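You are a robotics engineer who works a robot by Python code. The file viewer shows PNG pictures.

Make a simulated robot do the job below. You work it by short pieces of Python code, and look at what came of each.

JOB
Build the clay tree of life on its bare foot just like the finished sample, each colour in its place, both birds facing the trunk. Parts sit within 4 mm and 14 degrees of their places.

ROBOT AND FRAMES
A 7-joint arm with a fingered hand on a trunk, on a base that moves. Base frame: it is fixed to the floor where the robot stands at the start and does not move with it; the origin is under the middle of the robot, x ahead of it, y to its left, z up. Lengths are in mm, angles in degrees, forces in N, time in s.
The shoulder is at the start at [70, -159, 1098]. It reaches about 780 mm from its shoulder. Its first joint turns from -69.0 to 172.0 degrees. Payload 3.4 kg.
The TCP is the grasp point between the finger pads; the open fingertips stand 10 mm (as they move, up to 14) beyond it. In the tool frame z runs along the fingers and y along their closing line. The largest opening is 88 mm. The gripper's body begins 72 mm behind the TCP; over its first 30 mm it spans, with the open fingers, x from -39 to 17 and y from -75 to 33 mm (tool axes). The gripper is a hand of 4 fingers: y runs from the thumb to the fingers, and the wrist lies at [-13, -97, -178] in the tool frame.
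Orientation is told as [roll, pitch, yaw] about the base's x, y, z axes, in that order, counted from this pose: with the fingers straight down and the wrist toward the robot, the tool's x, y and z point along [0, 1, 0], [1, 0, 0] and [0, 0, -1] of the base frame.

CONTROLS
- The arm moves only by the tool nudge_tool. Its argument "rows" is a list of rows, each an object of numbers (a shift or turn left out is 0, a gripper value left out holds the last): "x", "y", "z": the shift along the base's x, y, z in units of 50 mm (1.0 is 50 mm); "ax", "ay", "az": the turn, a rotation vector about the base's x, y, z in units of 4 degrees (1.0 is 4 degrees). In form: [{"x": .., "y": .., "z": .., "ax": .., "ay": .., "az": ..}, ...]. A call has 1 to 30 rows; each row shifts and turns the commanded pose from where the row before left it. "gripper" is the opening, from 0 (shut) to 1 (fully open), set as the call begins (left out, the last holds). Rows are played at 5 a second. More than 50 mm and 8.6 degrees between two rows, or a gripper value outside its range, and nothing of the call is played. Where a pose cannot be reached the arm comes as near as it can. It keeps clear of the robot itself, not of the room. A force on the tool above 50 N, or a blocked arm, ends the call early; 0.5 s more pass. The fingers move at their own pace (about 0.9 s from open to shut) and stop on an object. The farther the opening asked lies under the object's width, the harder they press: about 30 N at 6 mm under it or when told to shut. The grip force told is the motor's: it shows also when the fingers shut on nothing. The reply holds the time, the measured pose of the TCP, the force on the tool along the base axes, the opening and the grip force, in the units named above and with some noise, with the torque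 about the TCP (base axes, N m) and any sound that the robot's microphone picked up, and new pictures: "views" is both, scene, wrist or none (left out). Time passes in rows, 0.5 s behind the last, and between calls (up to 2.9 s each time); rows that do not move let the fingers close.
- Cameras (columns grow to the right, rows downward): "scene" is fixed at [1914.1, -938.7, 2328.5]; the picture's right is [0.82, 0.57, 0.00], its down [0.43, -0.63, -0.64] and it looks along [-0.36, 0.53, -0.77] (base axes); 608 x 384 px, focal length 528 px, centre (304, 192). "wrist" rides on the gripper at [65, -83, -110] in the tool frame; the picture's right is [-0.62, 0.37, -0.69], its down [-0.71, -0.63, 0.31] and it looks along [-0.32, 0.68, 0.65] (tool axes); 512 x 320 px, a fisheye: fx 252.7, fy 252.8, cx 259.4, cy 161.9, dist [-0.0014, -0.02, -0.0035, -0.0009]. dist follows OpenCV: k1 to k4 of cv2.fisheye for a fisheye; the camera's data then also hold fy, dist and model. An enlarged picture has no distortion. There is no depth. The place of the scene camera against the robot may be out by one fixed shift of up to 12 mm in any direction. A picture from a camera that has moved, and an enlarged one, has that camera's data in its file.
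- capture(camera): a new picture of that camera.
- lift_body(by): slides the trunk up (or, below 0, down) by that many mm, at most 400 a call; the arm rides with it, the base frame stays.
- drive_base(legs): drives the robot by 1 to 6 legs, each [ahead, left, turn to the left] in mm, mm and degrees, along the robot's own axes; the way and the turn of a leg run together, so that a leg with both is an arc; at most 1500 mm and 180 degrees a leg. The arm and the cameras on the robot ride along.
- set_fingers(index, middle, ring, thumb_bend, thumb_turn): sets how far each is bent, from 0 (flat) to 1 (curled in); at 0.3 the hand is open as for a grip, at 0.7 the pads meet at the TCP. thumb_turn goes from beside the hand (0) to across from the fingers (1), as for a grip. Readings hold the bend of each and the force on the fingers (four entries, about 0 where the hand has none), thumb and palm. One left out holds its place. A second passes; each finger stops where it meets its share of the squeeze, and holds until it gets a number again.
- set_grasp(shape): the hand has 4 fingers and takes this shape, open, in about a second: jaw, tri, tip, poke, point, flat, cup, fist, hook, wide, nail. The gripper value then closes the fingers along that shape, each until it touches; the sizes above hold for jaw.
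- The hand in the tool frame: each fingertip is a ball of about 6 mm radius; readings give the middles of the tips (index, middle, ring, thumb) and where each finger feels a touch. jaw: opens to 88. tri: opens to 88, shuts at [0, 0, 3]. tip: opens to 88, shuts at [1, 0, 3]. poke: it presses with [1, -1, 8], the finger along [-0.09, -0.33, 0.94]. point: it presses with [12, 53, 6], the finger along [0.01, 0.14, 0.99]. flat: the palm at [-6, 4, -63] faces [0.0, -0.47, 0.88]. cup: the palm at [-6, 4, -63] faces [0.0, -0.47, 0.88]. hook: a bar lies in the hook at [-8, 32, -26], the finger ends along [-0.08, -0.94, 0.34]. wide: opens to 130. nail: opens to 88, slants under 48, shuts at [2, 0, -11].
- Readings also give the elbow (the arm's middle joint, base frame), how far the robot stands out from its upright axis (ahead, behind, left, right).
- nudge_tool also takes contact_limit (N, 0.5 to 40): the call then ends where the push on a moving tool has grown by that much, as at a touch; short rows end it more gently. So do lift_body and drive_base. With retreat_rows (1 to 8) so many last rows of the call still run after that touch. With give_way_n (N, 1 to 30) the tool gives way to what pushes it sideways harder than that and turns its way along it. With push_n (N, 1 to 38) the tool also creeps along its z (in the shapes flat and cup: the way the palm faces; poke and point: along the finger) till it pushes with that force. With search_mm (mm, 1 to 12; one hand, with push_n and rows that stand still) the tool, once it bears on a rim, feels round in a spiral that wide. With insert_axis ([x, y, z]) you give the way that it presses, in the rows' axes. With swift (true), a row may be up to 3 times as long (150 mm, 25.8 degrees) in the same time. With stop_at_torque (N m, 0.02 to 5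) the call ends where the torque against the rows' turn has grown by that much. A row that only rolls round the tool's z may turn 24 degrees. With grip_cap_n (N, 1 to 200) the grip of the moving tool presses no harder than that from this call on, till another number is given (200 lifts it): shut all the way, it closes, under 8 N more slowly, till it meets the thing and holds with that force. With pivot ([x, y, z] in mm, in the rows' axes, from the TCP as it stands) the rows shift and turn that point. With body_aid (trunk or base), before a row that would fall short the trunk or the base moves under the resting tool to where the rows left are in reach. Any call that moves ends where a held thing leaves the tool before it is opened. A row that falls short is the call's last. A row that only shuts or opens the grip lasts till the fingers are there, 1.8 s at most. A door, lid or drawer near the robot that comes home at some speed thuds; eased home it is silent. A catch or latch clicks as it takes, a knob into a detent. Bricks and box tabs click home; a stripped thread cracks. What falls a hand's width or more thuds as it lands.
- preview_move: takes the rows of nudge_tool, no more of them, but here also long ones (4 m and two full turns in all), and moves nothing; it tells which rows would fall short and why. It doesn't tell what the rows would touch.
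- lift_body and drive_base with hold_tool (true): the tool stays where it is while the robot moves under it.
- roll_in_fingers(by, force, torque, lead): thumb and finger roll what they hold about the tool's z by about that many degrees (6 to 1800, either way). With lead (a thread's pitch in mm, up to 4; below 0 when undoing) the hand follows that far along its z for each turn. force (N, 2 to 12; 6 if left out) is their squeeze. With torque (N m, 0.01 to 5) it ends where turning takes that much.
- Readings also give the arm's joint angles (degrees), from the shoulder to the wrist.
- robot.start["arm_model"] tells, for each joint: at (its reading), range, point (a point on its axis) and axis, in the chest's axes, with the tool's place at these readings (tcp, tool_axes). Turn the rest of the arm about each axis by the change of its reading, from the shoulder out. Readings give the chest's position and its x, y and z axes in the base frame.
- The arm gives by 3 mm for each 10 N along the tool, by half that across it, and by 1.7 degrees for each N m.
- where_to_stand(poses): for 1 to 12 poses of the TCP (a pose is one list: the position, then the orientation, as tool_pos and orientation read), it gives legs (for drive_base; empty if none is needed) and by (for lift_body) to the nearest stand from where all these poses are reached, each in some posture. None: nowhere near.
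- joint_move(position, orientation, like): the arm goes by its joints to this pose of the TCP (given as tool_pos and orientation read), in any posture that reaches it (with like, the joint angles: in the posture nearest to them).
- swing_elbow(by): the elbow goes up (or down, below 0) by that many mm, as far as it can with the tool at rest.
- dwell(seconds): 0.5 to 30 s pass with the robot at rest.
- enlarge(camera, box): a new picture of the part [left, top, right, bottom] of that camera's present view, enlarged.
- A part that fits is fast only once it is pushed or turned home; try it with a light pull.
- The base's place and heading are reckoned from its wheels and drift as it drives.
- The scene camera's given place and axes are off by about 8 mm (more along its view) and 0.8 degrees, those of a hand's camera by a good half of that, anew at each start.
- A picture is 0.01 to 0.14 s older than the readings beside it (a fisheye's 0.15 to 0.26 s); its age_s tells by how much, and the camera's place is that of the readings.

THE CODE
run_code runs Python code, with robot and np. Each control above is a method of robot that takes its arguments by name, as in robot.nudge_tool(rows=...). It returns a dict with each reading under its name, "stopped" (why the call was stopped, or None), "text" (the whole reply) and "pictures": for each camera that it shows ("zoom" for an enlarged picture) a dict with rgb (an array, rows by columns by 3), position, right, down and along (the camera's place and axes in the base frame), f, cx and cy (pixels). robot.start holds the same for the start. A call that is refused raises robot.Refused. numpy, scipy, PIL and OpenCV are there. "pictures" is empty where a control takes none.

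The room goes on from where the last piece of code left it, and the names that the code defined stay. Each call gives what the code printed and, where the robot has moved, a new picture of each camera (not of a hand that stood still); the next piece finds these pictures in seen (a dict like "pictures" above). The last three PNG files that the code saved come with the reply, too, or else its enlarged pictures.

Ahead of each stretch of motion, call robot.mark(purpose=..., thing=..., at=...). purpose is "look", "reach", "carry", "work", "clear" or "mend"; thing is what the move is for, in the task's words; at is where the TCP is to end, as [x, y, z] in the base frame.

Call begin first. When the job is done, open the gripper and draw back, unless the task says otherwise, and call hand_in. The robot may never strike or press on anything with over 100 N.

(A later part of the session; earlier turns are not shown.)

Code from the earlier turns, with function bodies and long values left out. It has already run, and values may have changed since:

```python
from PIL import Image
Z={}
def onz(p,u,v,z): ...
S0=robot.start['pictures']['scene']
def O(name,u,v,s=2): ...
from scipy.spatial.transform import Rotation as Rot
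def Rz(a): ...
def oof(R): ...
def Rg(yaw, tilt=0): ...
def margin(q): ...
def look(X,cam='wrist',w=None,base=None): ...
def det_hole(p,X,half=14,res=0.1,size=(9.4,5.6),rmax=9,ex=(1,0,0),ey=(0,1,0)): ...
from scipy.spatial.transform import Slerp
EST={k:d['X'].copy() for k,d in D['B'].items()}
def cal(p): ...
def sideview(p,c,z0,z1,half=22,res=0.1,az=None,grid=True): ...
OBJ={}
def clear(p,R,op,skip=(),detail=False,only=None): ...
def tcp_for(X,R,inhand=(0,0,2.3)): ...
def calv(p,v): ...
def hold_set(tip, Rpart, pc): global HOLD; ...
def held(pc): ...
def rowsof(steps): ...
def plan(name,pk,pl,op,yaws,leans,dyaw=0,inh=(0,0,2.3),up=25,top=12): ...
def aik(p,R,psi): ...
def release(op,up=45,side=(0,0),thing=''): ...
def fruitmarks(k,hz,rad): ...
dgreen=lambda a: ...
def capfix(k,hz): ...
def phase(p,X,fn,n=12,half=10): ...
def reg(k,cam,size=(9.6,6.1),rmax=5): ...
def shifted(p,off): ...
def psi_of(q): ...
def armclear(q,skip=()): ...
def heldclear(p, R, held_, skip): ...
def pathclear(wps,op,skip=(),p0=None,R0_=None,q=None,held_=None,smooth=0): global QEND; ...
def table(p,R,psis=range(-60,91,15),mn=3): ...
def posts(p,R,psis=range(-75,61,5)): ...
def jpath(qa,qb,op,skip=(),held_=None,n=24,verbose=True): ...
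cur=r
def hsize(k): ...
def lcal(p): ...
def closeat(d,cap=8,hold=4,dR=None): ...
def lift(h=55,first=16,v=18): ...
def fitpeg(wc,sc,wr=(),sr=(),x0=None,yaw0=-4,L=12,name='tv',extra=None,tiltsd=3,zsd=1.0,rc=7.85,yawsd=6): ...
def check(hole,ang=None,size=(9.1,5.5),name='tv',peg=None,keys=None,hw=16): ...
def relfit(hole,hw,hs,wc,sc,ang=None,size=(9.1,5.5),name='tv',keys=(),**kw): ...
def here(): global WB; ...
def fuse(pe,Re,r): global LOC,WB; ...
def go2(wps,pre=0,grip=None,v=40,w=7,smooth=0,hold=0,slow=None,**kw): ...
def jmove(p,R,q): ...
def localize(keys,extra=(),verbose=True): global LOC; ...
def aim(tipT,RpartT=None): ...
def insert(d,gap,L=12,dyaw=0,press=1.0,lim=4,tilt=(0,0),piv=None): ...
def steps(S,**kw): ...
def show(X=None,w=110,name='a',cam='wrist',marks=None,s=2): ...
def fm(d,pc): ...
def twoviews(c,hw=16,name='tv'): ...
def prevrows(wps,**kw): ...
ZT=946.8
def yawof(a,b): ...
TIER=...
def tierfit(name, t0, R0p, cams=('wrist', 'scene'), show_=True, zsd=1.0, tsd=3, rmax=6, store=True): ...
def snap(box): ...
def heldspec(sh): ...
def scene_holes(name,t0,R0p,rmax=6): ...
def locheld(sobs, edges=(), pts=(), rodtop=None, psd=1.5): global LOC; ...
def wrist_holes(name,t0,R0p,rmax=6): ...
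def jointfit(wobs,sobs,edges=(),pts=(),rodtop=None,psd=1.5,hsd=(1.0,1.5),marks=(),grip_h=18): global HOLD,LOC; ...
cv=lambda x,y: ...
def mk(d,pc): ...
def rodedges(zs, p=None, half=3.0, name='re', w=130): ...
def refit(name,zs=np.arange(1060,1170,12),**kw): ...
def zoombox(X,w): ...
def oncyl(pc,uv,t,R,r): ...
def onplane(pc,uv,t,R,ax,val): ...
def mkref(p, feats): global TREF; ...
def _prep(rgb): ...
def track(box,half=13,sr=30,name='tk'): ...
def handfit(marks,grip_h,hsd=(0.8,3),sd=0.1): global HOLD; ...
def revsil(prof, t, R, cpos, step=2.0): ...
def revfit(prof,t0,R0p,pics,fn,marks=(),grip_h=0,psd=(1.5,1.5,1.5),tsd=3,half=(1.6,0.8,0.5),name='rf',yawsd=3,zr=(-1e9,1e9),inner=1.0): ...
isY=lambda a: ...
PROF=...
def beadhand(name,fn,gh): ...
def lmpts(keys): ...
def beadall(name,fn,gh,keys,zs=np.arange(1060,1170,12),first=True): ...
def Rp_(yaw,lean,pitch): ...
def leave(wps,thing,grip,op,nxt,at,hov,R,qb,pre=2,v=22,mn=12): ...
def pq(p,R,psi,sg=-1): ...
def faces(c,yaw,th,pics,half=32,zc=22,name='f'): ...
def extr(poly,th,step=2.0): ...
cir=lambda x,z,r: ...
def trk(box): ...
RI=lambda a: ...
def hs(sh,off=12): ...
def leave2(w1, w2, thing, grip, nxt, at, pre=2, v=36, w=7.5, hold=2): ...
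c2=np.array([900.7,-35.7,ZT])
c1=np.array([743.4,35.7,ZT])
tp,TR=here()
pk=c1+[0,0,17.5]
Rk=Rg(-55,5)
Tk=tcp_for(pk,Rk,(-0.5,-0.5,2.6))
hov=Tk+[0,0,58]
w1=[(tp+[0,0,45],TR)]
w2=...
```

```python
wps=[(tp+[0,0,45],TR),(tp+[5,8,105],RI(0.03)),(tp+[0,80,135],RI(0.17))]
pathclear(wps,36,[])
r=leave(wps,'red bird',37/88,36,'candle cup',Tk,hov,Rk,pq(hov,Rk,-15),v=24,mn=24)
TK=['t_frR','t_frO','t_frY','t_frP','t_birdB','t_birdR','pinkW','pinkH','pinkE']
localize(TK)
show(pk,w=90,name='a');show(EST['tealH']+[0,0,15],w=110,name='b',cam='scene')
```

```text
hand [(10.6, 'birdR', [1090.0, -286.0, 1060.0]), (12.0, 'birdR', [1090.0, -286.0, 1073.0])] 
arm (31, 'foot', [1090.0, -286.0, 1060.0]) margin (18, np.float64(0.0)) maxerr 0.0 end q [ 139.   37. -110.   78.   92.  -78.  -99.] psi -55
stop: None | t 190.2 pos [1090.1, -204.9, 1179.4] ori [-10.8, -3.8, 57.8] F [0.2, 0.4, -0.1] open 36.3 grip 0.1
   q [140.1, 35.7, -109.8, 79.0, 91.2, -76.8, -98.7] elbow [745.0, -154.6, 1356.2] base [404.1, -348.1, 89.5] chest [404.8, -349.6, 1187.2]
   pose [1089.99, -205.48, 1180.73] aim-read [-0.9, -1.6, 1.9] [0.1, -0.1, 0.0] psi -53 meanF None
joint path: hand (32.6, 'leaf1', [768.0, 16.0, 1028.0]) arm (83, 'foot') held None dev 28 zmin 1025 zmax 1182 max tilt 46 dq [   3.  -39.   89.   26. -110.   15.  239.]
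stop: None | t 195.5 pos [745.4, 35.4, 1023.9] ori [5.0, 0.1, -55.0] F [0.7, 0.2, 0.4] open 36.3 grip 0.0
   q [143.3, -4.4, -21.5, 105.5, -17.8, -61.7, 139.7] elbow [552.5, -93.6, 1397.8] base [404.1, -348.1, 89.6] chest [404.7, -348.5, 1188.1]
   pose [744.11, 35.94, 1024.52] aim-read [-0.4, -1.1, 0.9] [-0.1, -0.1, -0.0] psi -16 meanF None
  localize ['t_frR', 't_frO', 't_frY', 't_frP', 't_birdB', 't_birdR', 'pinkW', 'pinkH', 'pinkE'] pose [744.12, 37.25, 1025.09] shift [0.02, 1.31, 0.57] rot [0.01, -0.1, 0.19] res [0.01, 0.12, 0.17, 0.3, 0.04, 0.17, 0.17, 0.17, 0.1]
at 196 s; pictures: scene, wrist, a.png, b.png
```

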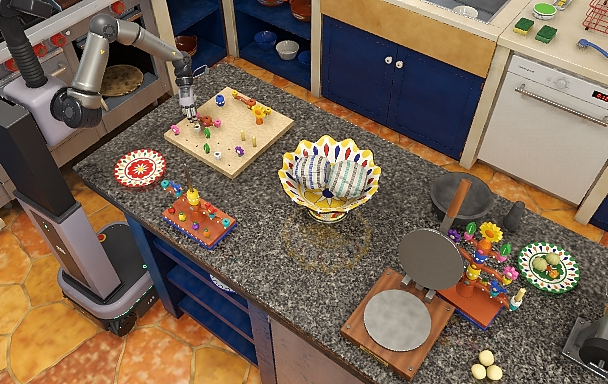

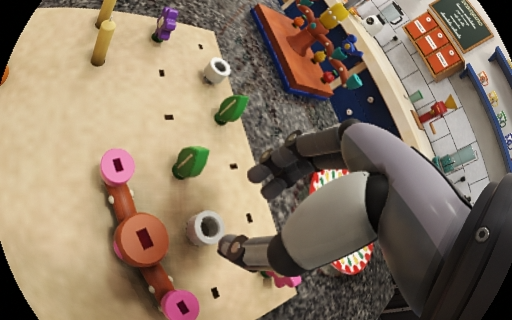

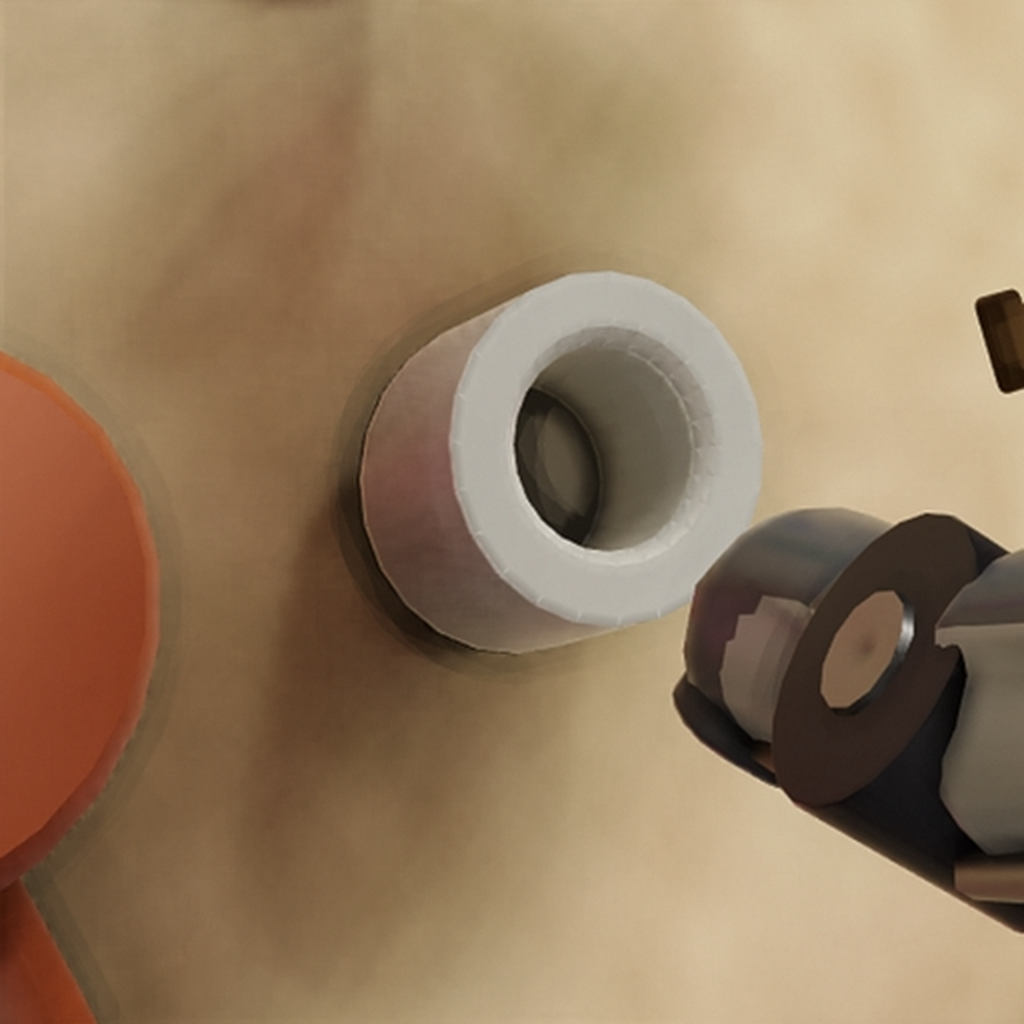

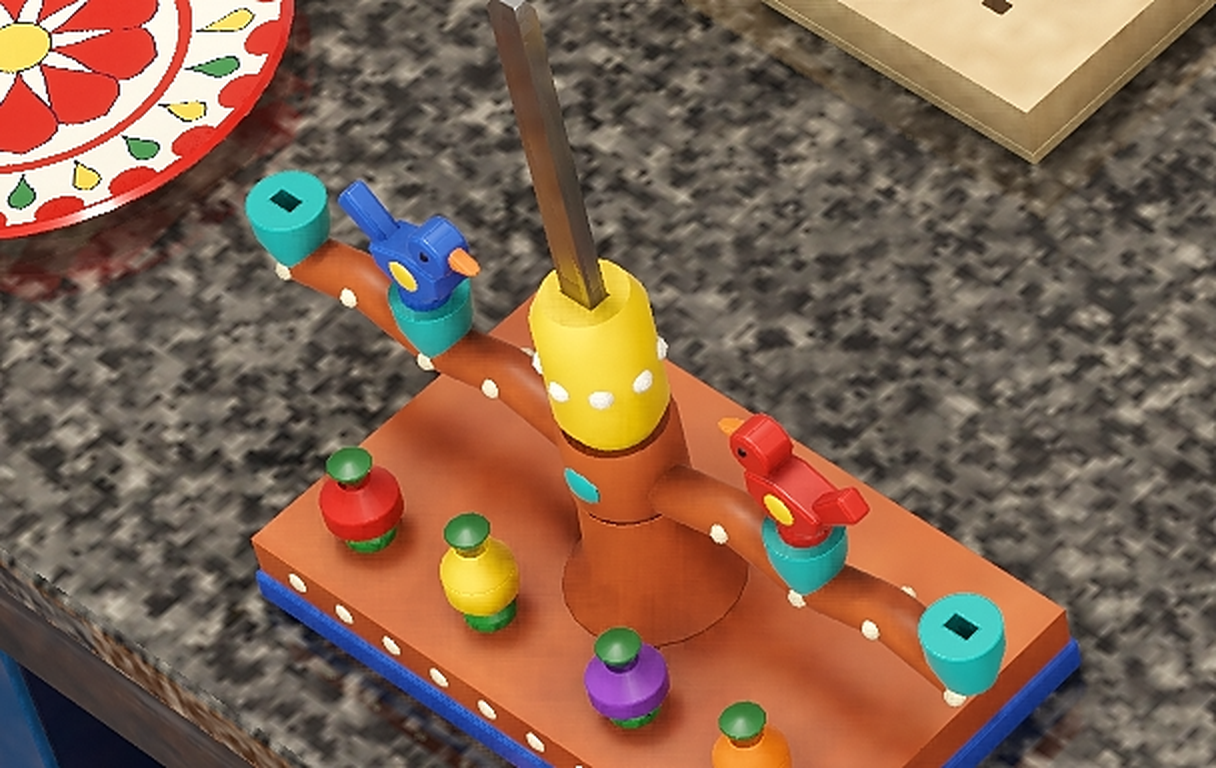

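```python
isW=lambda a:(a.max(-1)-a.min(-1)<0.27*a.max(-1))&(a.max(-1)>95)
pw=lcal(Z['a']);ps=cal(look(c2+[0,0,14],cam='scene',base=cal(S0),w=60))
Image.fromarray(np.hstack([sideview(look(c2+[0,0,14],cam='scene',base=cal(S0),w=60),c2,ZT-10,ZT+45),sideview(look(c1+[0,0,14],cam='scene',base=cal(S0),w=60),c1,ZT-10,ZT+45)])).save('sv.png')
for uv in[(453,440),(600,271),(763,460),(620,626),(500,575),(690,300)]: X=onz(pw,*O('a',*uv)[1:],ZT+26);print(X.round(1),np.linalg.norm((X-c1)[:2]).round(2))
for uv in[(515,440),(610,326),(716,455),(625,564)]: X=onz(pw,*O('a',*uv)[1:],ZT+26);print('in',X.round(1),np.linalg.norm((X-c1)[:2]).round(2))
for zb in(9,10,11):
    PROF['cup']=[(0,0),(0,5),(zb-0.1,6),(zb,12.4),(26,12.4),(26,0)]
    revfit(PROF['cup'],c1,np.eye(3),[(pw,0.3)],isW,grip_h=17,tsd=0.3,psd=(1,1,0.2),zr=(zb-0.05,30))
```

```text
[747.7  48.1 972.8] 13.13
[755.9  32.7 972.8] 12.86
[738.3  24.3 972.8] 12.5
[731.3  40.1 972.8] 12.92
[737.8  47.8 972.8] 13.3
[751.7  26.  972.8] 12.79
in [746.2  43.6 972.8] 8.35
in [751.7  33.3 972.8] 8.68
in [740.   28.1 972.8] 8.33
in [735.1  38.2 972.8] 8.64
  revfit [743.95, 35.76, 946.81] [-0.01, -0.01, -0.0] delta [0.54, 0.07, 0.01, -0.01, -0.01, -0.0] sd [0.09, 0.19, 0.2, 0.3, 0.3, 3.0] n 29 med 0.09 marks None
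  revfit [743.93, 35.76, 946.81] [-0.01, -0.01, 0.0] delta [0.52, 0.07, 0.01, -0.01, -0.01, 0.0] sd [0.1, 0.19, 0.2, 0.3, 0.29, 3.0] n 32 med 0.11 marks None
  revfit [743.95, 35.76, 946.81] [-0.01, -0.01, -0.0] delta [0.54, 0.07, 0.01, -0.01, -0.01, -0.0] sd [0.09, 0.19, 0.2, 0.3, 0.3, 3.0] n 29 med 0.09 marks None
at 196 s; pictures: sv.png, rf.png
```

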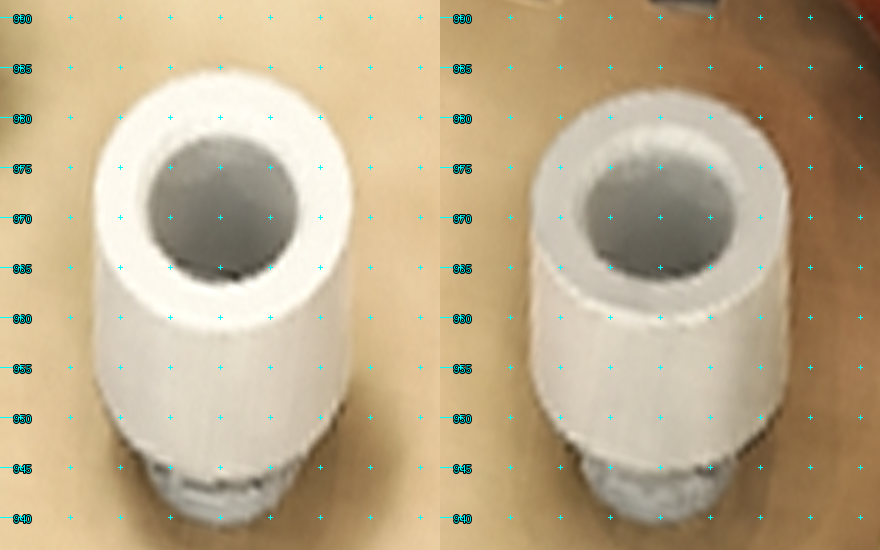

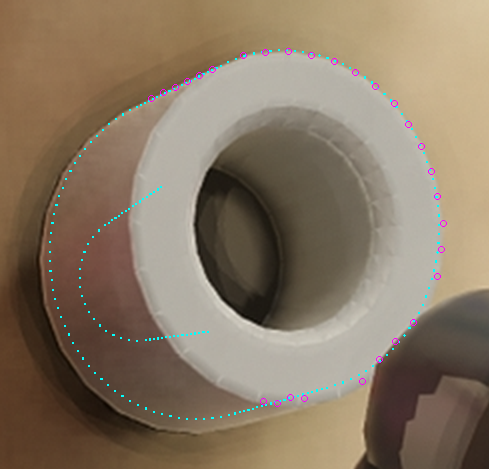

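```python
PROF['cup']=[(0,0),(0,5),(9.6,6),(9.7,12.9),(24.8,12.9),(24.8,0)]
pk=c1+[0,0,17.3];Tk=tcp_for(pk,Rk,(-0.4,-0.3,2.6))
wps=[(Tk+[0,0,25],Rk),(Tk,Rk)]
pathclear(wps,36,['tray'])
if prevrows(wps,v=14):
    r=go2(wps,v=15,hold=2)
    localize(TK);tp,TR=here();print('in hand',TR.T@(pk-tp),Tk-tp)
    show(pk,w=130,name='a')
```

```text
hand [(5.2, 'cup1', [744.0, 36.0, 967.0]), (5.7, 'cup1', [744.0, 36.0, 978.0])] 
arm (117, 'pink', [744.0, 36.0, 967.0]) margin (19, np.float64(0.0)) maxerr 0.0 end q [134.  -4. -21. 104. -16. -54. 142.] psi -18
6 rows: every row is in reach
stop: None | t 197.1 pos [743.5, 33.0, 966.3] ori [4.6, -0.3, -55.0] F [0.0, 0.0, -0.1] open 36.3 grip 0.2
   q [134.7, -2.9, -20.4, 105.0, -17.9, -55.0, 143.5] elbow [557.3, -62.9, 1363.6] base [404.1, -348.1, 89.5] chest [404.7, -348.4, 1187.9]
   pose [743.56, 34.84, 966.48] aim-read [0.3, 1.6, 0.5] [0.5, -0.1, -0.1] psi -17 meanF [0.37, 0.11, -0.05]
  localize ['t_frR', 't_frO', 't_frY', 't_frP', 't_birdB', 't_birdR', 'pinkH', 'pinkE'] pose [743.61, 33.79, 966.57] shift [0.05, -1.06, 0.09] rot [-0.1, -0.07, 0.11] res [0.04, 0.03, 0.05, 0.19, 0.02, 0.11, 0.25, 0.15]
in hand [ 0.7 -1.7  2.5] [0.1 1.8 0.2]
at 197 s; pictures: scene, wrist, a.png
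```

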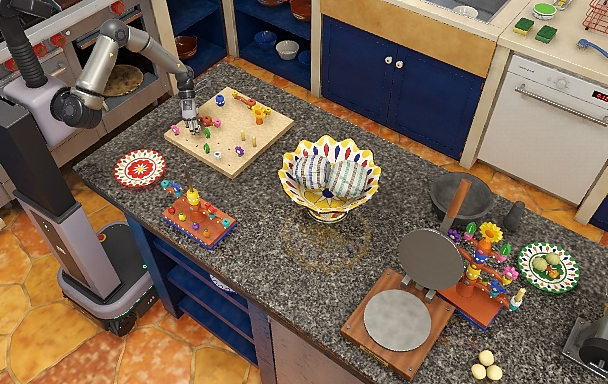

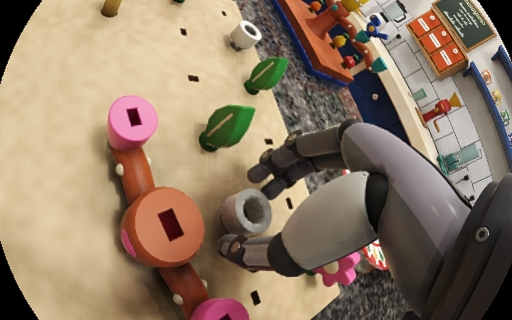

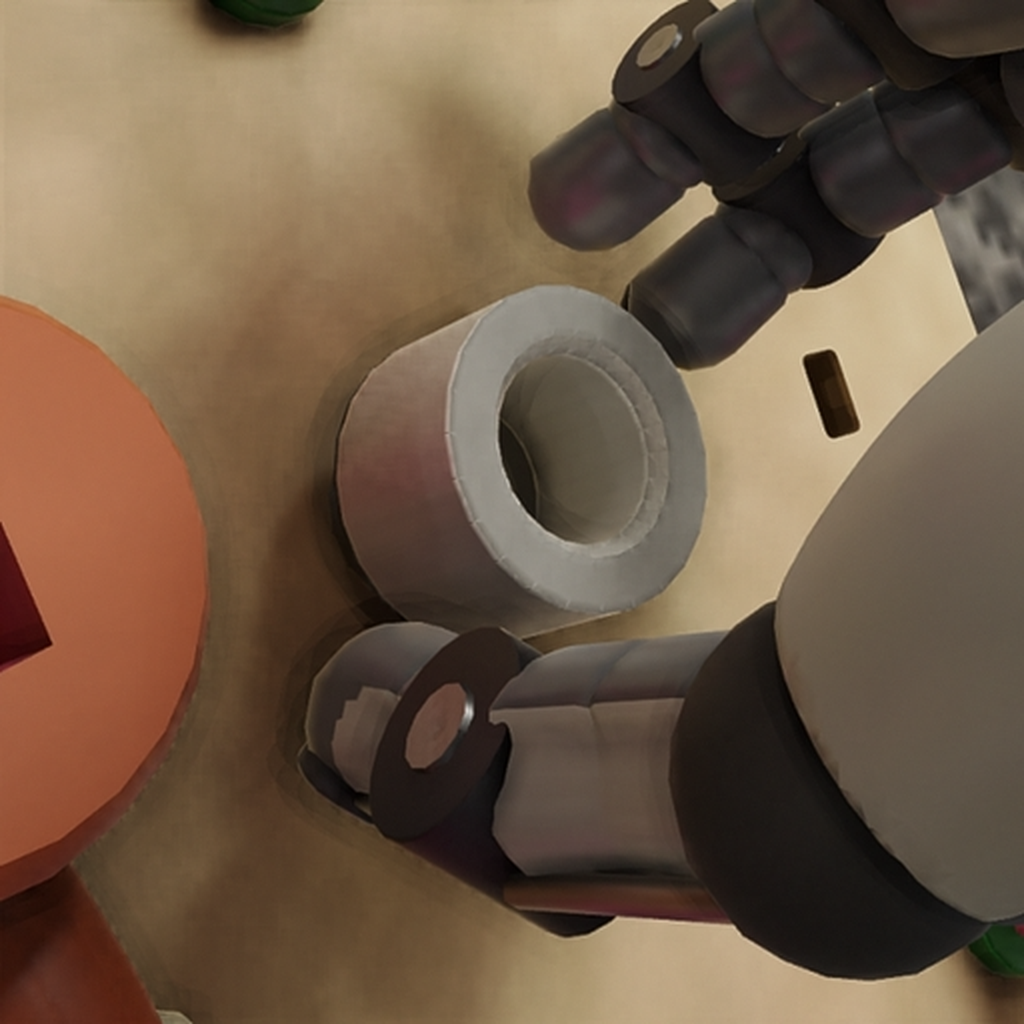

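```python
r=closeat([0.1,1.7,0.2],cap=8,hold=4)
localize(TK)
hold_set(c1+[0,0,-12],Rz(-4.1),lcal(WB))
hole=EST['tealEE']
robot.mark(purpose='carry',thing='candle cup',at=(hole+[0,0,20]).round(1).tolist())
r=lift(h=62)
TK+=['t_cup1'];localize(TK)
t,Rp=held(lcal(WB));print(t)
twoviews(t+[0,0,18],hw=26)
d=det_hole(lcal(look(c1,w=70,base=lcal(WB))),c1,size=(9.6,6.1));print(d and (d['X'],d['ang'],d['dims']))
```

```text
stop: None | t 198.7 pos [744.3, 34.3, 966.0] ori [4.6, -0.3, -55.0] F [0.1, -0.3, -0.8] open 18.5 grip 6.4
   q [134.5, -2.9, -20.3, 104.5, -17.8, -55.3, 143.4] elbow [560.7, -60.1, 1365.7] base [404.1, -348.1, 89.6] chest [404.7, -348.3, 1187.9]
   pose [743.74, 35.22, 966.6] aim-read [-0.1, 0.6, 0.4] [0.1, -0.1, -0.0] psi -16 meanF [-0.27, -0.28, 0.16]
[2.6, 3.9, 0.0, 0.0, 6.0, 0.0] [[7.0, 16.3, 3.1], [-7.1, 15.1, 4.2], [-21.2, -5.3, -50.0], [1.0, -16.5, 3.2]]
  localize ['t_frR', 't_frO', 't_frY', 't_frP', 't_birdB', 't_birdR', 'pinkH', 'pinkE'] pose [743.28, 35.28, 966.75] shift [-0.47, 0.06, 0.15] rot [0.0, -0.12, 0.16] res [0.04, 0.07, 0.08, 0.23, 0.02, 0.12, 0.25, 0.18]
stop: None | t 200.2 pos [743.0, 34.4, 1028.1] ori [4.5, -0.3, -55.0] F [0.0, 0.0, -0.4] open 17.8 grip 5.8
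   q [143.6, -4.9, -21.8, 105.4, -17.2, -62.7, 138.7] elbow [550.2, -93.0, 1396.9] base [404.1, -348.1, 89.5] chest [404.7, -348.4, 1187.9]
   pose [742.87, 35.1, 1028.4] aim-read [0.9, 0.4, 0.8] [0.1, -0.1, -0.0] psi -17 meanF [0.3, -0.02, 0.19]
[2.6, 3.0, 0.0, 0.0, 6.0, 0.0] [[8.0, 14.2, 2.8], [-8.5, 15.0, 2.8], [-21.2, -4.3, -54.8], [1.0, -16.5, 3.2]]
  localize ['t_frR', 't_frO', 't_frP', 't_birdB', 't_birdR', 'pinkW', 'pinkH', 'pinkE', 't_cup1'] pose [742.54, 34.66, 1028.24] shift [-0.32, -0.44, -0.16] rot [-0.0, -0.16, 0.07] res [0.06, 0.07, 0.26, 0.04, 0.13, 0.23, 0.22, 0.15, 0.18]
[742.7  35.1 996.3]
right panel starts at 992
(array([743.6,  35.5, 946.8]), np.float64(-4.1702716894074285), array([9.6, 6.1]))
at 200 s; pictures: scene, wrist, tv.png
```

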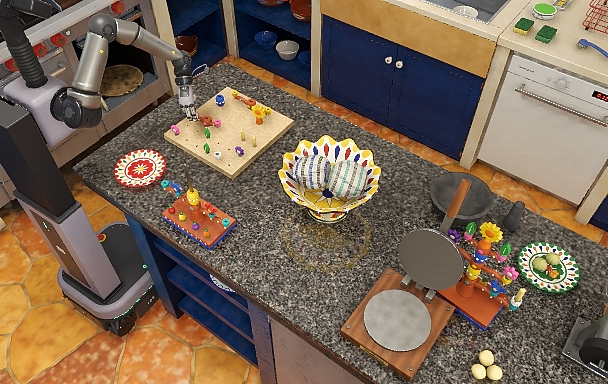

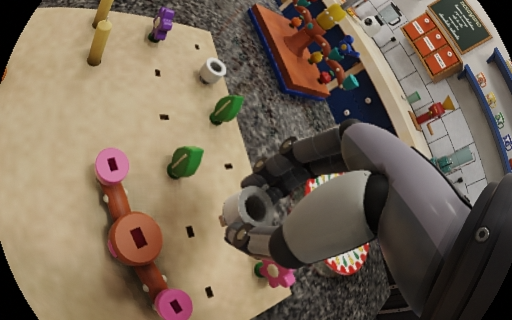

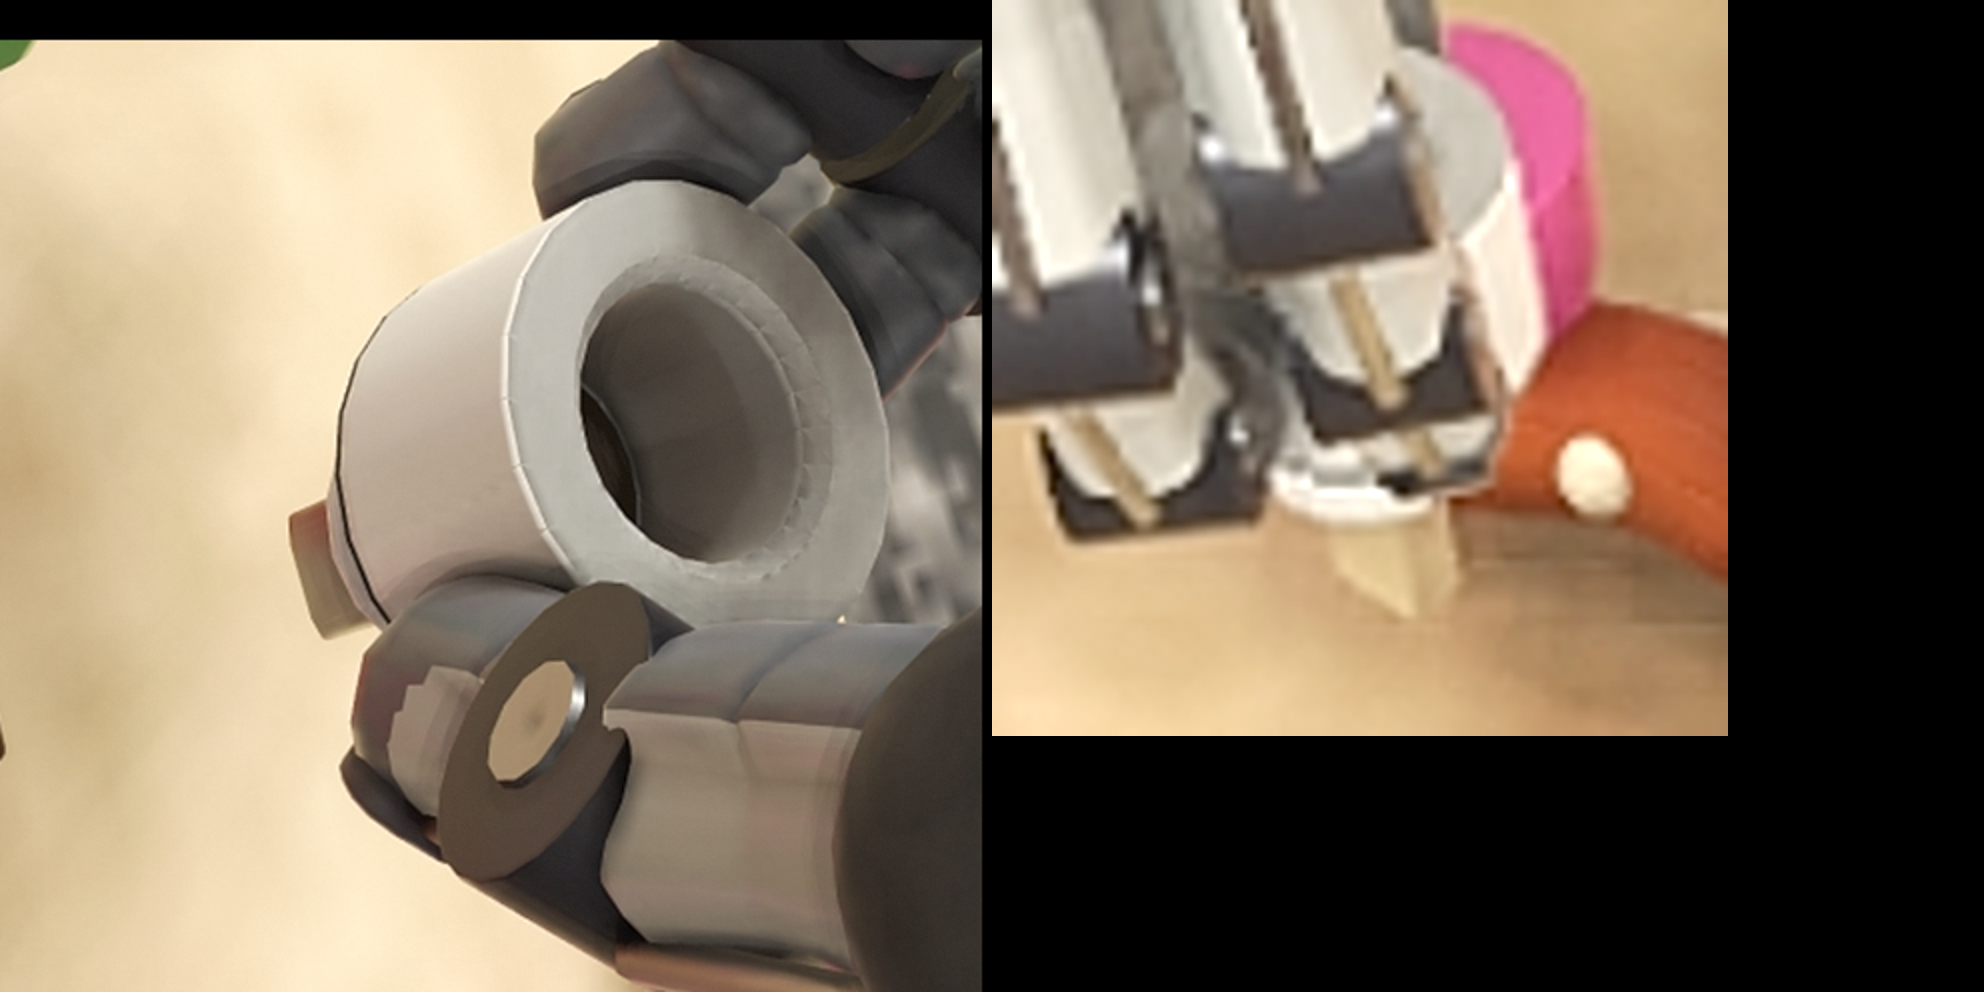

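```python
t,Rp=fitpeg(dict(NE=(289,517),NW=(324,638)),dict(SW=(1339,573),SE=(1412,619),NE=(1461,577)),wr=[(502,380),(524,270),(600,193),(700,187),(790,235),(850,310),(888,430),(880,550),(546,533)],x0=t,yaw0=-4,L=36.8,rc=12.8,yawsd=6)
tp,TR=here();Th,Rh=aim(hole+[0,0,9],Rz(-4));print(Th,oof(Rh))
sl=Slerp([0,1],Rot.from_matrix([TR,Rh]))
wps=[(tp+[40,-5,35],RI(0.04)),(np.array([960,-70,1120]),RI(0.4)),(np.array([1140,-190,1150]),RI(0.8)),(Th+[6,14,60],RI(0.98)),(Th+[0,0,16],Rh)]
pathclear(wps,18,['cup1'],held_=hs('cup'));prevrows(wps+[(Th+[0,0,-23],Rh)],v=36,w=7.5,smooth=1)
print(clear(Th+[0,0,-21],Rh,36,['cup1'],detail=True));table(Th+[0,0,-21],Rh,range(-75,1,15),mn=6)
```

```text
peg [742.85, 34.08, 996.98, -0.62, 1.16, -4.28] sd [0.11, 0.11, 0.12, 0.31, 0.29, 1.35] rms 0.9 vs guess [0.19, -1.06, 0.69]
[1150.5 -291.1 1070.9] [  6.   -0.3 -54.8]
hand [(29.6, 'foot', [1150.0, -291.0, 1087.0]), (36.2, 'foot', [1152.0, -287.0, 1100.0])] 
arm (37, 'foot', [1150.0, -291.0, 1087.0]) margin (7, np.float64(0.0)) maxerr 0.0 end q [160.  47. -84.  64. -20. -45.  75.] psi -16
held [(27.4, 'birdR', [1150.0, -291.0, 1087.0]), (36.8, 'birdR', [1152.0, -287.0, 1100.0])]
20 rows: every row is in reach
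{'teal': np.float64(14.2), 'birdR': np.float64(15.0), 'foot': np.float64(23.2), 'beadY': np.float64(70.4)}
-75 [([108, 49, -93, 66, -122, 51, -142], 29), ([108, 49, -93, 66, 58, -51, 38], 51)]
-60 [([-59, 131, 89, 66, -139, 45, -135], 6), ([-59, 131, 89, 66, 41, -45, 45], 6), ([121, 49, -91, 66, -139, 45, -135], 24), ([121, 49, -91, 66, 41, -45, 45], 49)]
-45 [([-47, 131, 92, 66, 21, -41, 55], 15), ([133, 49, -88, 66, 21, -41, 55], 36)]
-30 [([-34, 131, 95, 66, -1, -40, 67], 16), ([146, 49, -85, 66, -1, -40, 67], 23)]
-15 [([-21, 130, 98, 66, 157, 41, -101], 7), ([-21, 130, 98, 66, -23, -41, 79], 17), ([159, 50, -82, 66, 157, 41, -101], 7), ([159, 50, -82, 66, -23, -41, 79], 11)]
0 [([-8, 128, 100, 66, 137, 46, -91], 18), ([-8, 128, 100, 66, -43, -46, 89], 18)]
at 200 s; pictures: scene, wrist
```

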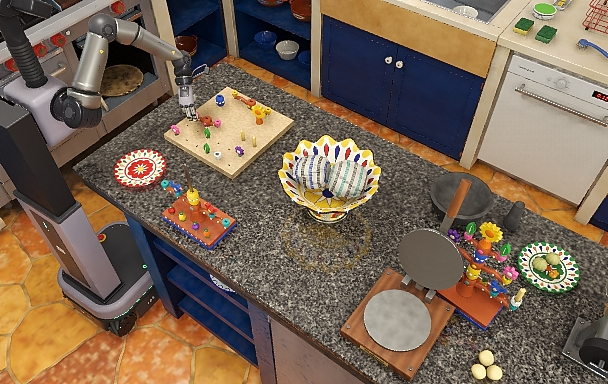

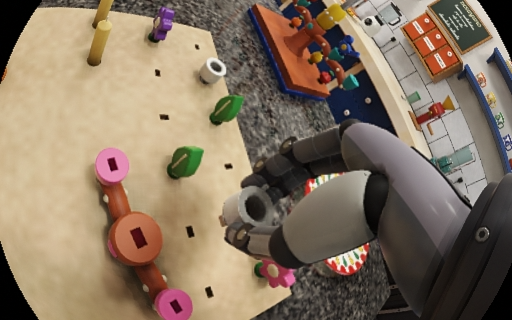

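```python
r=go2(wps,v=36,w=7,smooth=1,slow=([(Th,Rh)],6),hold=3)
print(armclear(np.array(r['joint angles']),['cup1']))
check(hole,ang=-4,keys=['tealWW','tealEE'])
tp,TR=here();pathclear([(tp+[0,0,-23],TR)],18,['cup1'])
```

```text
stop: None | t 206.1 pos [1151.8, -288.5, 1070.3] ori [6.0, -0.3, -54.6] F [-0.4, 0.0, -0.8] open 18.1 grip 5.3
   q [152.2, 47.2, -85.3, 66.1, -8.8, -42.0, 70.1] elbow [786.5, -205.2, 1337.2] base [404.1, -348.1, 89.5] chest [405.0, -349.8, 1187.8]
   pose [1150.66, -289.69, 1070.65] aim-read [-0.4, -3.1, 0.4] [0.0, 0.0, -0.2] psi -24 meanF [-0.31, -0.02, -0.33]
(np.float64(30.082110593928448), 'foot')
  localize [] pose [1150.66, -289.69, 1070.65] shift [0.0, -0.0, 0.0] rot [-0.0, -0.0, 0.0] res []
tip [1151.62, -289.91, 1039.4] hole-tip [-0.22, -1.39, -8.8] part rpy [ 0.  -0.  -3.9]
hand [(8.3, 'teal', [1151.0, -290.0, 1048.0]), (17.6, 'birdR', [1151.0, -290.0, 1059.0])] 
arm (16, 'foot', [1151.0, -290.0, 1048.0]) margin (19, np.float64(0.0)) maxerr 0.0 end q [150.  50. -84.  66.  -8. -39.  71.] psi -26
at 206 s; pictures: scene, wrist, tv.png
```

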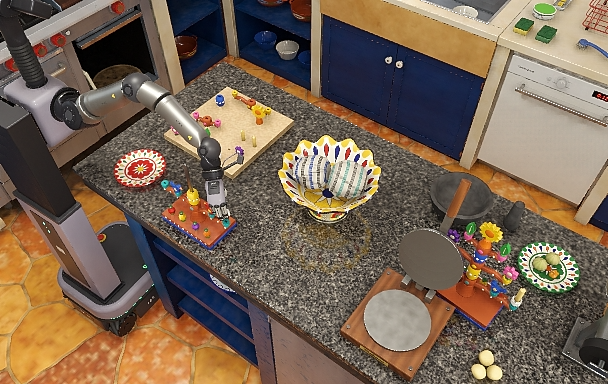

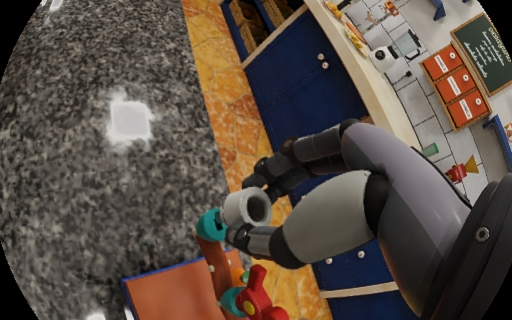

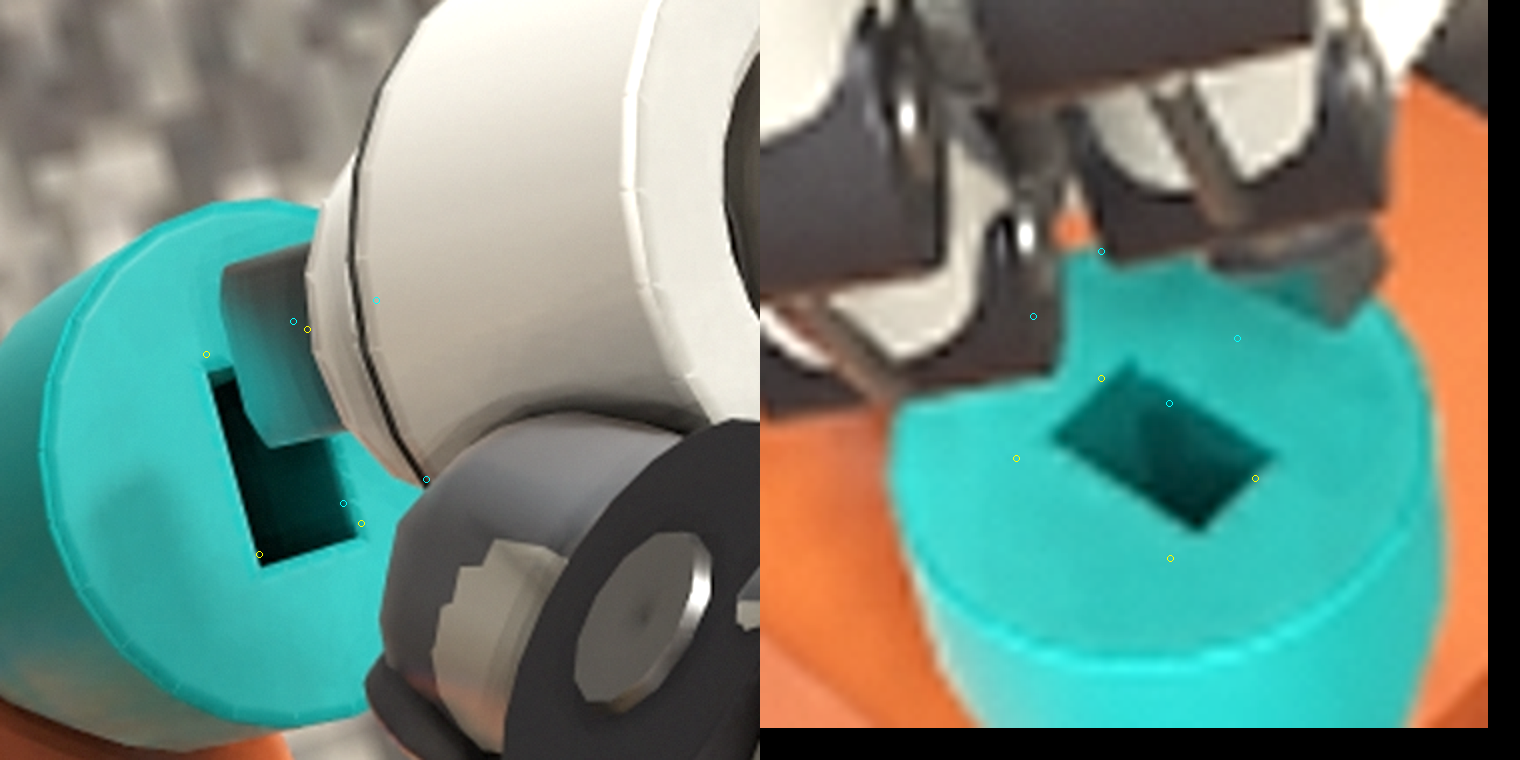

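```python
def tealupd():
    for k in('tealWW','tealEE'):
        p=cal(look(EST[k],cam='scene',base=cal(S0),w=60));d=det_hole(p,EST[k],size=(9.1,5.5),rmax=5)
        if d is not None: print(k,(d['X']-EST[k]).round(2),d['dims'].round(1),round(d['ang'],1))
tealupd();print(cur['fingertips'],cur['finger forces'])
t,Rp=held(lcal(WB));twoviews(t+[2,2,14],hw=26)
```

```text
tealWW [ 0.5 -1.6  0. ] [9.2 5.7] -3.2
tealEE [0.3 1.5 0. ] [9.2 5.6] -5.0
[[7.4, 15.8, 3.5], [-7.3, 15.0, 4.0], [-21.2, -4.3, -54.8], [1.0, -16.5, 3.2]] [4.2, 3.8, 0.0, 0.0, 5.7, 0.0]
right panel starts at 972
at 206 s; pictures: tv.png
```

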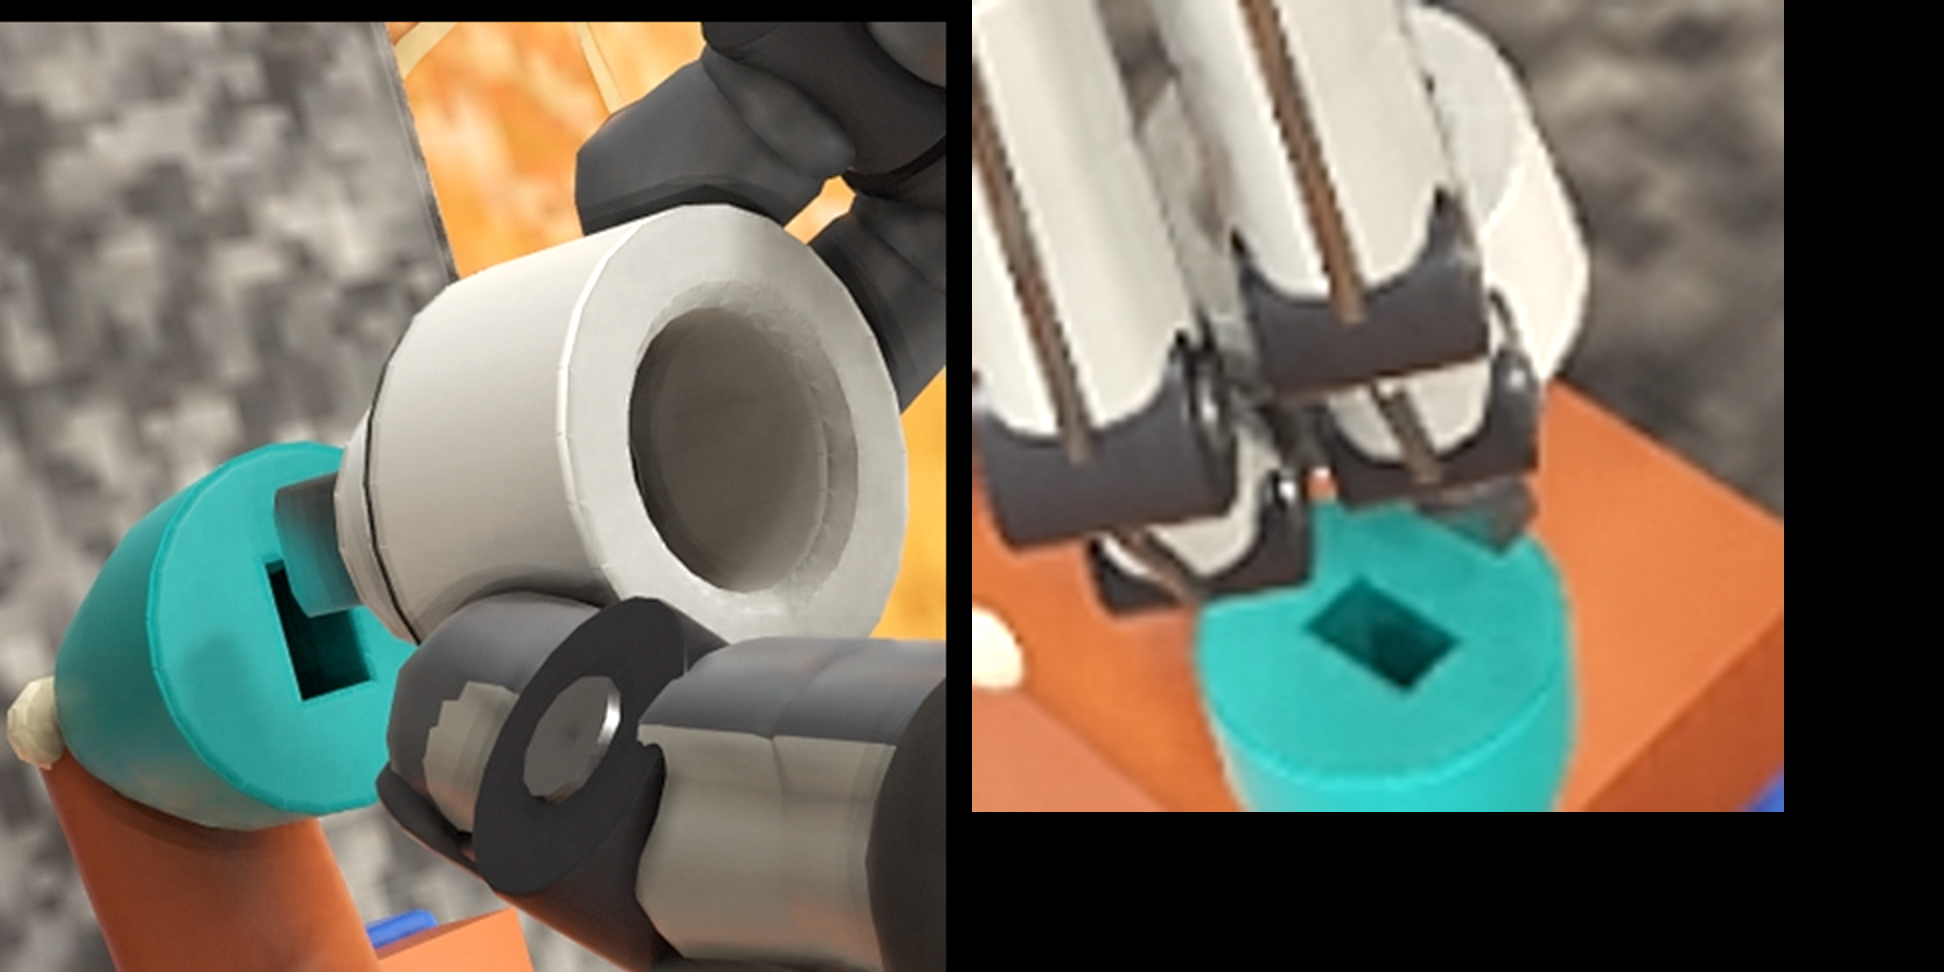

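```python
def setteal(ang,c=(1016.95,-281.95)):
    for k,x in TIER['teal'].items(): EST[k]=np.r_[c,996.6]+Rz(ang)@[x*134.6/135,0,30 if x==0 else 34]
    OBJ['teal']=('teal',np.r_[c,996.6],ang)
setteal(-3.33,(1017.3,-282.0));hole=EST['tealEE'];print(hole,EST['tealWW'])
t,Rp=relfit(hole,dict(NE=(264,565),NW=(302,700),SW=(372,679)),dict(SW=(1304,627),SE=(1408,693),NE=(1460,640),NW=(1361,576)),dict(NE=(276,490),NW=(309,616)),dict(SE=(1502,551),NE=(1535,513)),ang=-3.4,wr=[(560,420),(568,335),(598,263),(655,215),(715,205),(790,232),(850,290),(890,375),(906,470),(898,570),(573,520)],sr=[(1420,5),(1475,25),(1515,80)],L=36.8,rc=12.8,tiltsd=15,yawsd=8,zsd=2)
tp,TR=here();print(TR.T@Rp[:,2],TR.T@(t+Rp[:,2]*29-tp))
```

```text
[1151.7 -289.8 1030.6] [ 882.9 -274.2 1030.6]
  localize ['NE', 'NW', 'SW'] pose [1151.51, -288.71, 1070.34] shift [0.85, 0.97, -0.31] rot [0.0, -0.02, 0.02] res [0.23, 0.14, 0.08]
  scene shift px [0.7 0. ]
peg [1156.02, -284.84, 1041.09, 3.79, -7.19, 3.4] sd [0.12, 0.13, 0.11, 0.27, 0.28, 1.71] rms 0.95 vs guess [3.55, 4.09, 2.0]
hole-tip [-4.34, -4.98, -10.49]
[-0. -0. -1.] [ 1.8 -1.1  0.7]
at 206 s; pictures: none, as the robot has not moved
```

```python
Th,Rh=aim(hole+[0,0,6.5],Rz(-3.4));print(Th,oof(Rh))
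pathclear([(Th,Rh),(Th+[0,0,-19],Rh)],18,['cup1'])
if prevrows([(Th,Rh),(Th+[0,0,-19],Rh)],v=8,w=4):
    r=go2([(Th,Rh)],v=8,w=4,hold=3)
    check(hole,ang=-3.4,hw=22)
```

```text
[1150.7 -291.6 1066.9] [ -2.    0.8 -61.5]
hand [(9.1, 'teal', [1151.0, -292.0, 1048.0]), (19.2, 'birdR', [1151.0, -292.0, 1059.0])] 
arm (31, 'foot', [1151.0, -292.0, 1048.0]) margin (20, np.float64(0.0)) maxerr 0.0 end q [144.  57. -81.  49.  -7. -59.  72.] psi -28
7 rows: every row is in reach
stop: None | t 207.6 pos [1150.8, -293.8, 1068.7] ori [-2.1, 0.7, -61.6] F [0.4, 0.2, 0.2] open 18.1 grip 6.0
   q [147.5, 54.9, -82.9, 50.0, -8.8, -60.3, 71.6] elbow [806.5, -205.1, 1302.5] base [404.1, -348.1, 89.5] chest [405.1, -349.9, 1187.8]
   pose [1150.81, -292.07, 1067.71] aim-read [-0.3, 1.0, -1.8] [0.1, -0.0, 0.1] psi -27 meanF [-0.04, 0.36, 0.14]
tip [1151.84, -290.33, 1037.93] hole-tip [-0.16, 0.51, -7.33] part rpy [-0.1 -0.  -3.5]
at 208 s; pictures: scene, wrist, tv.png
```

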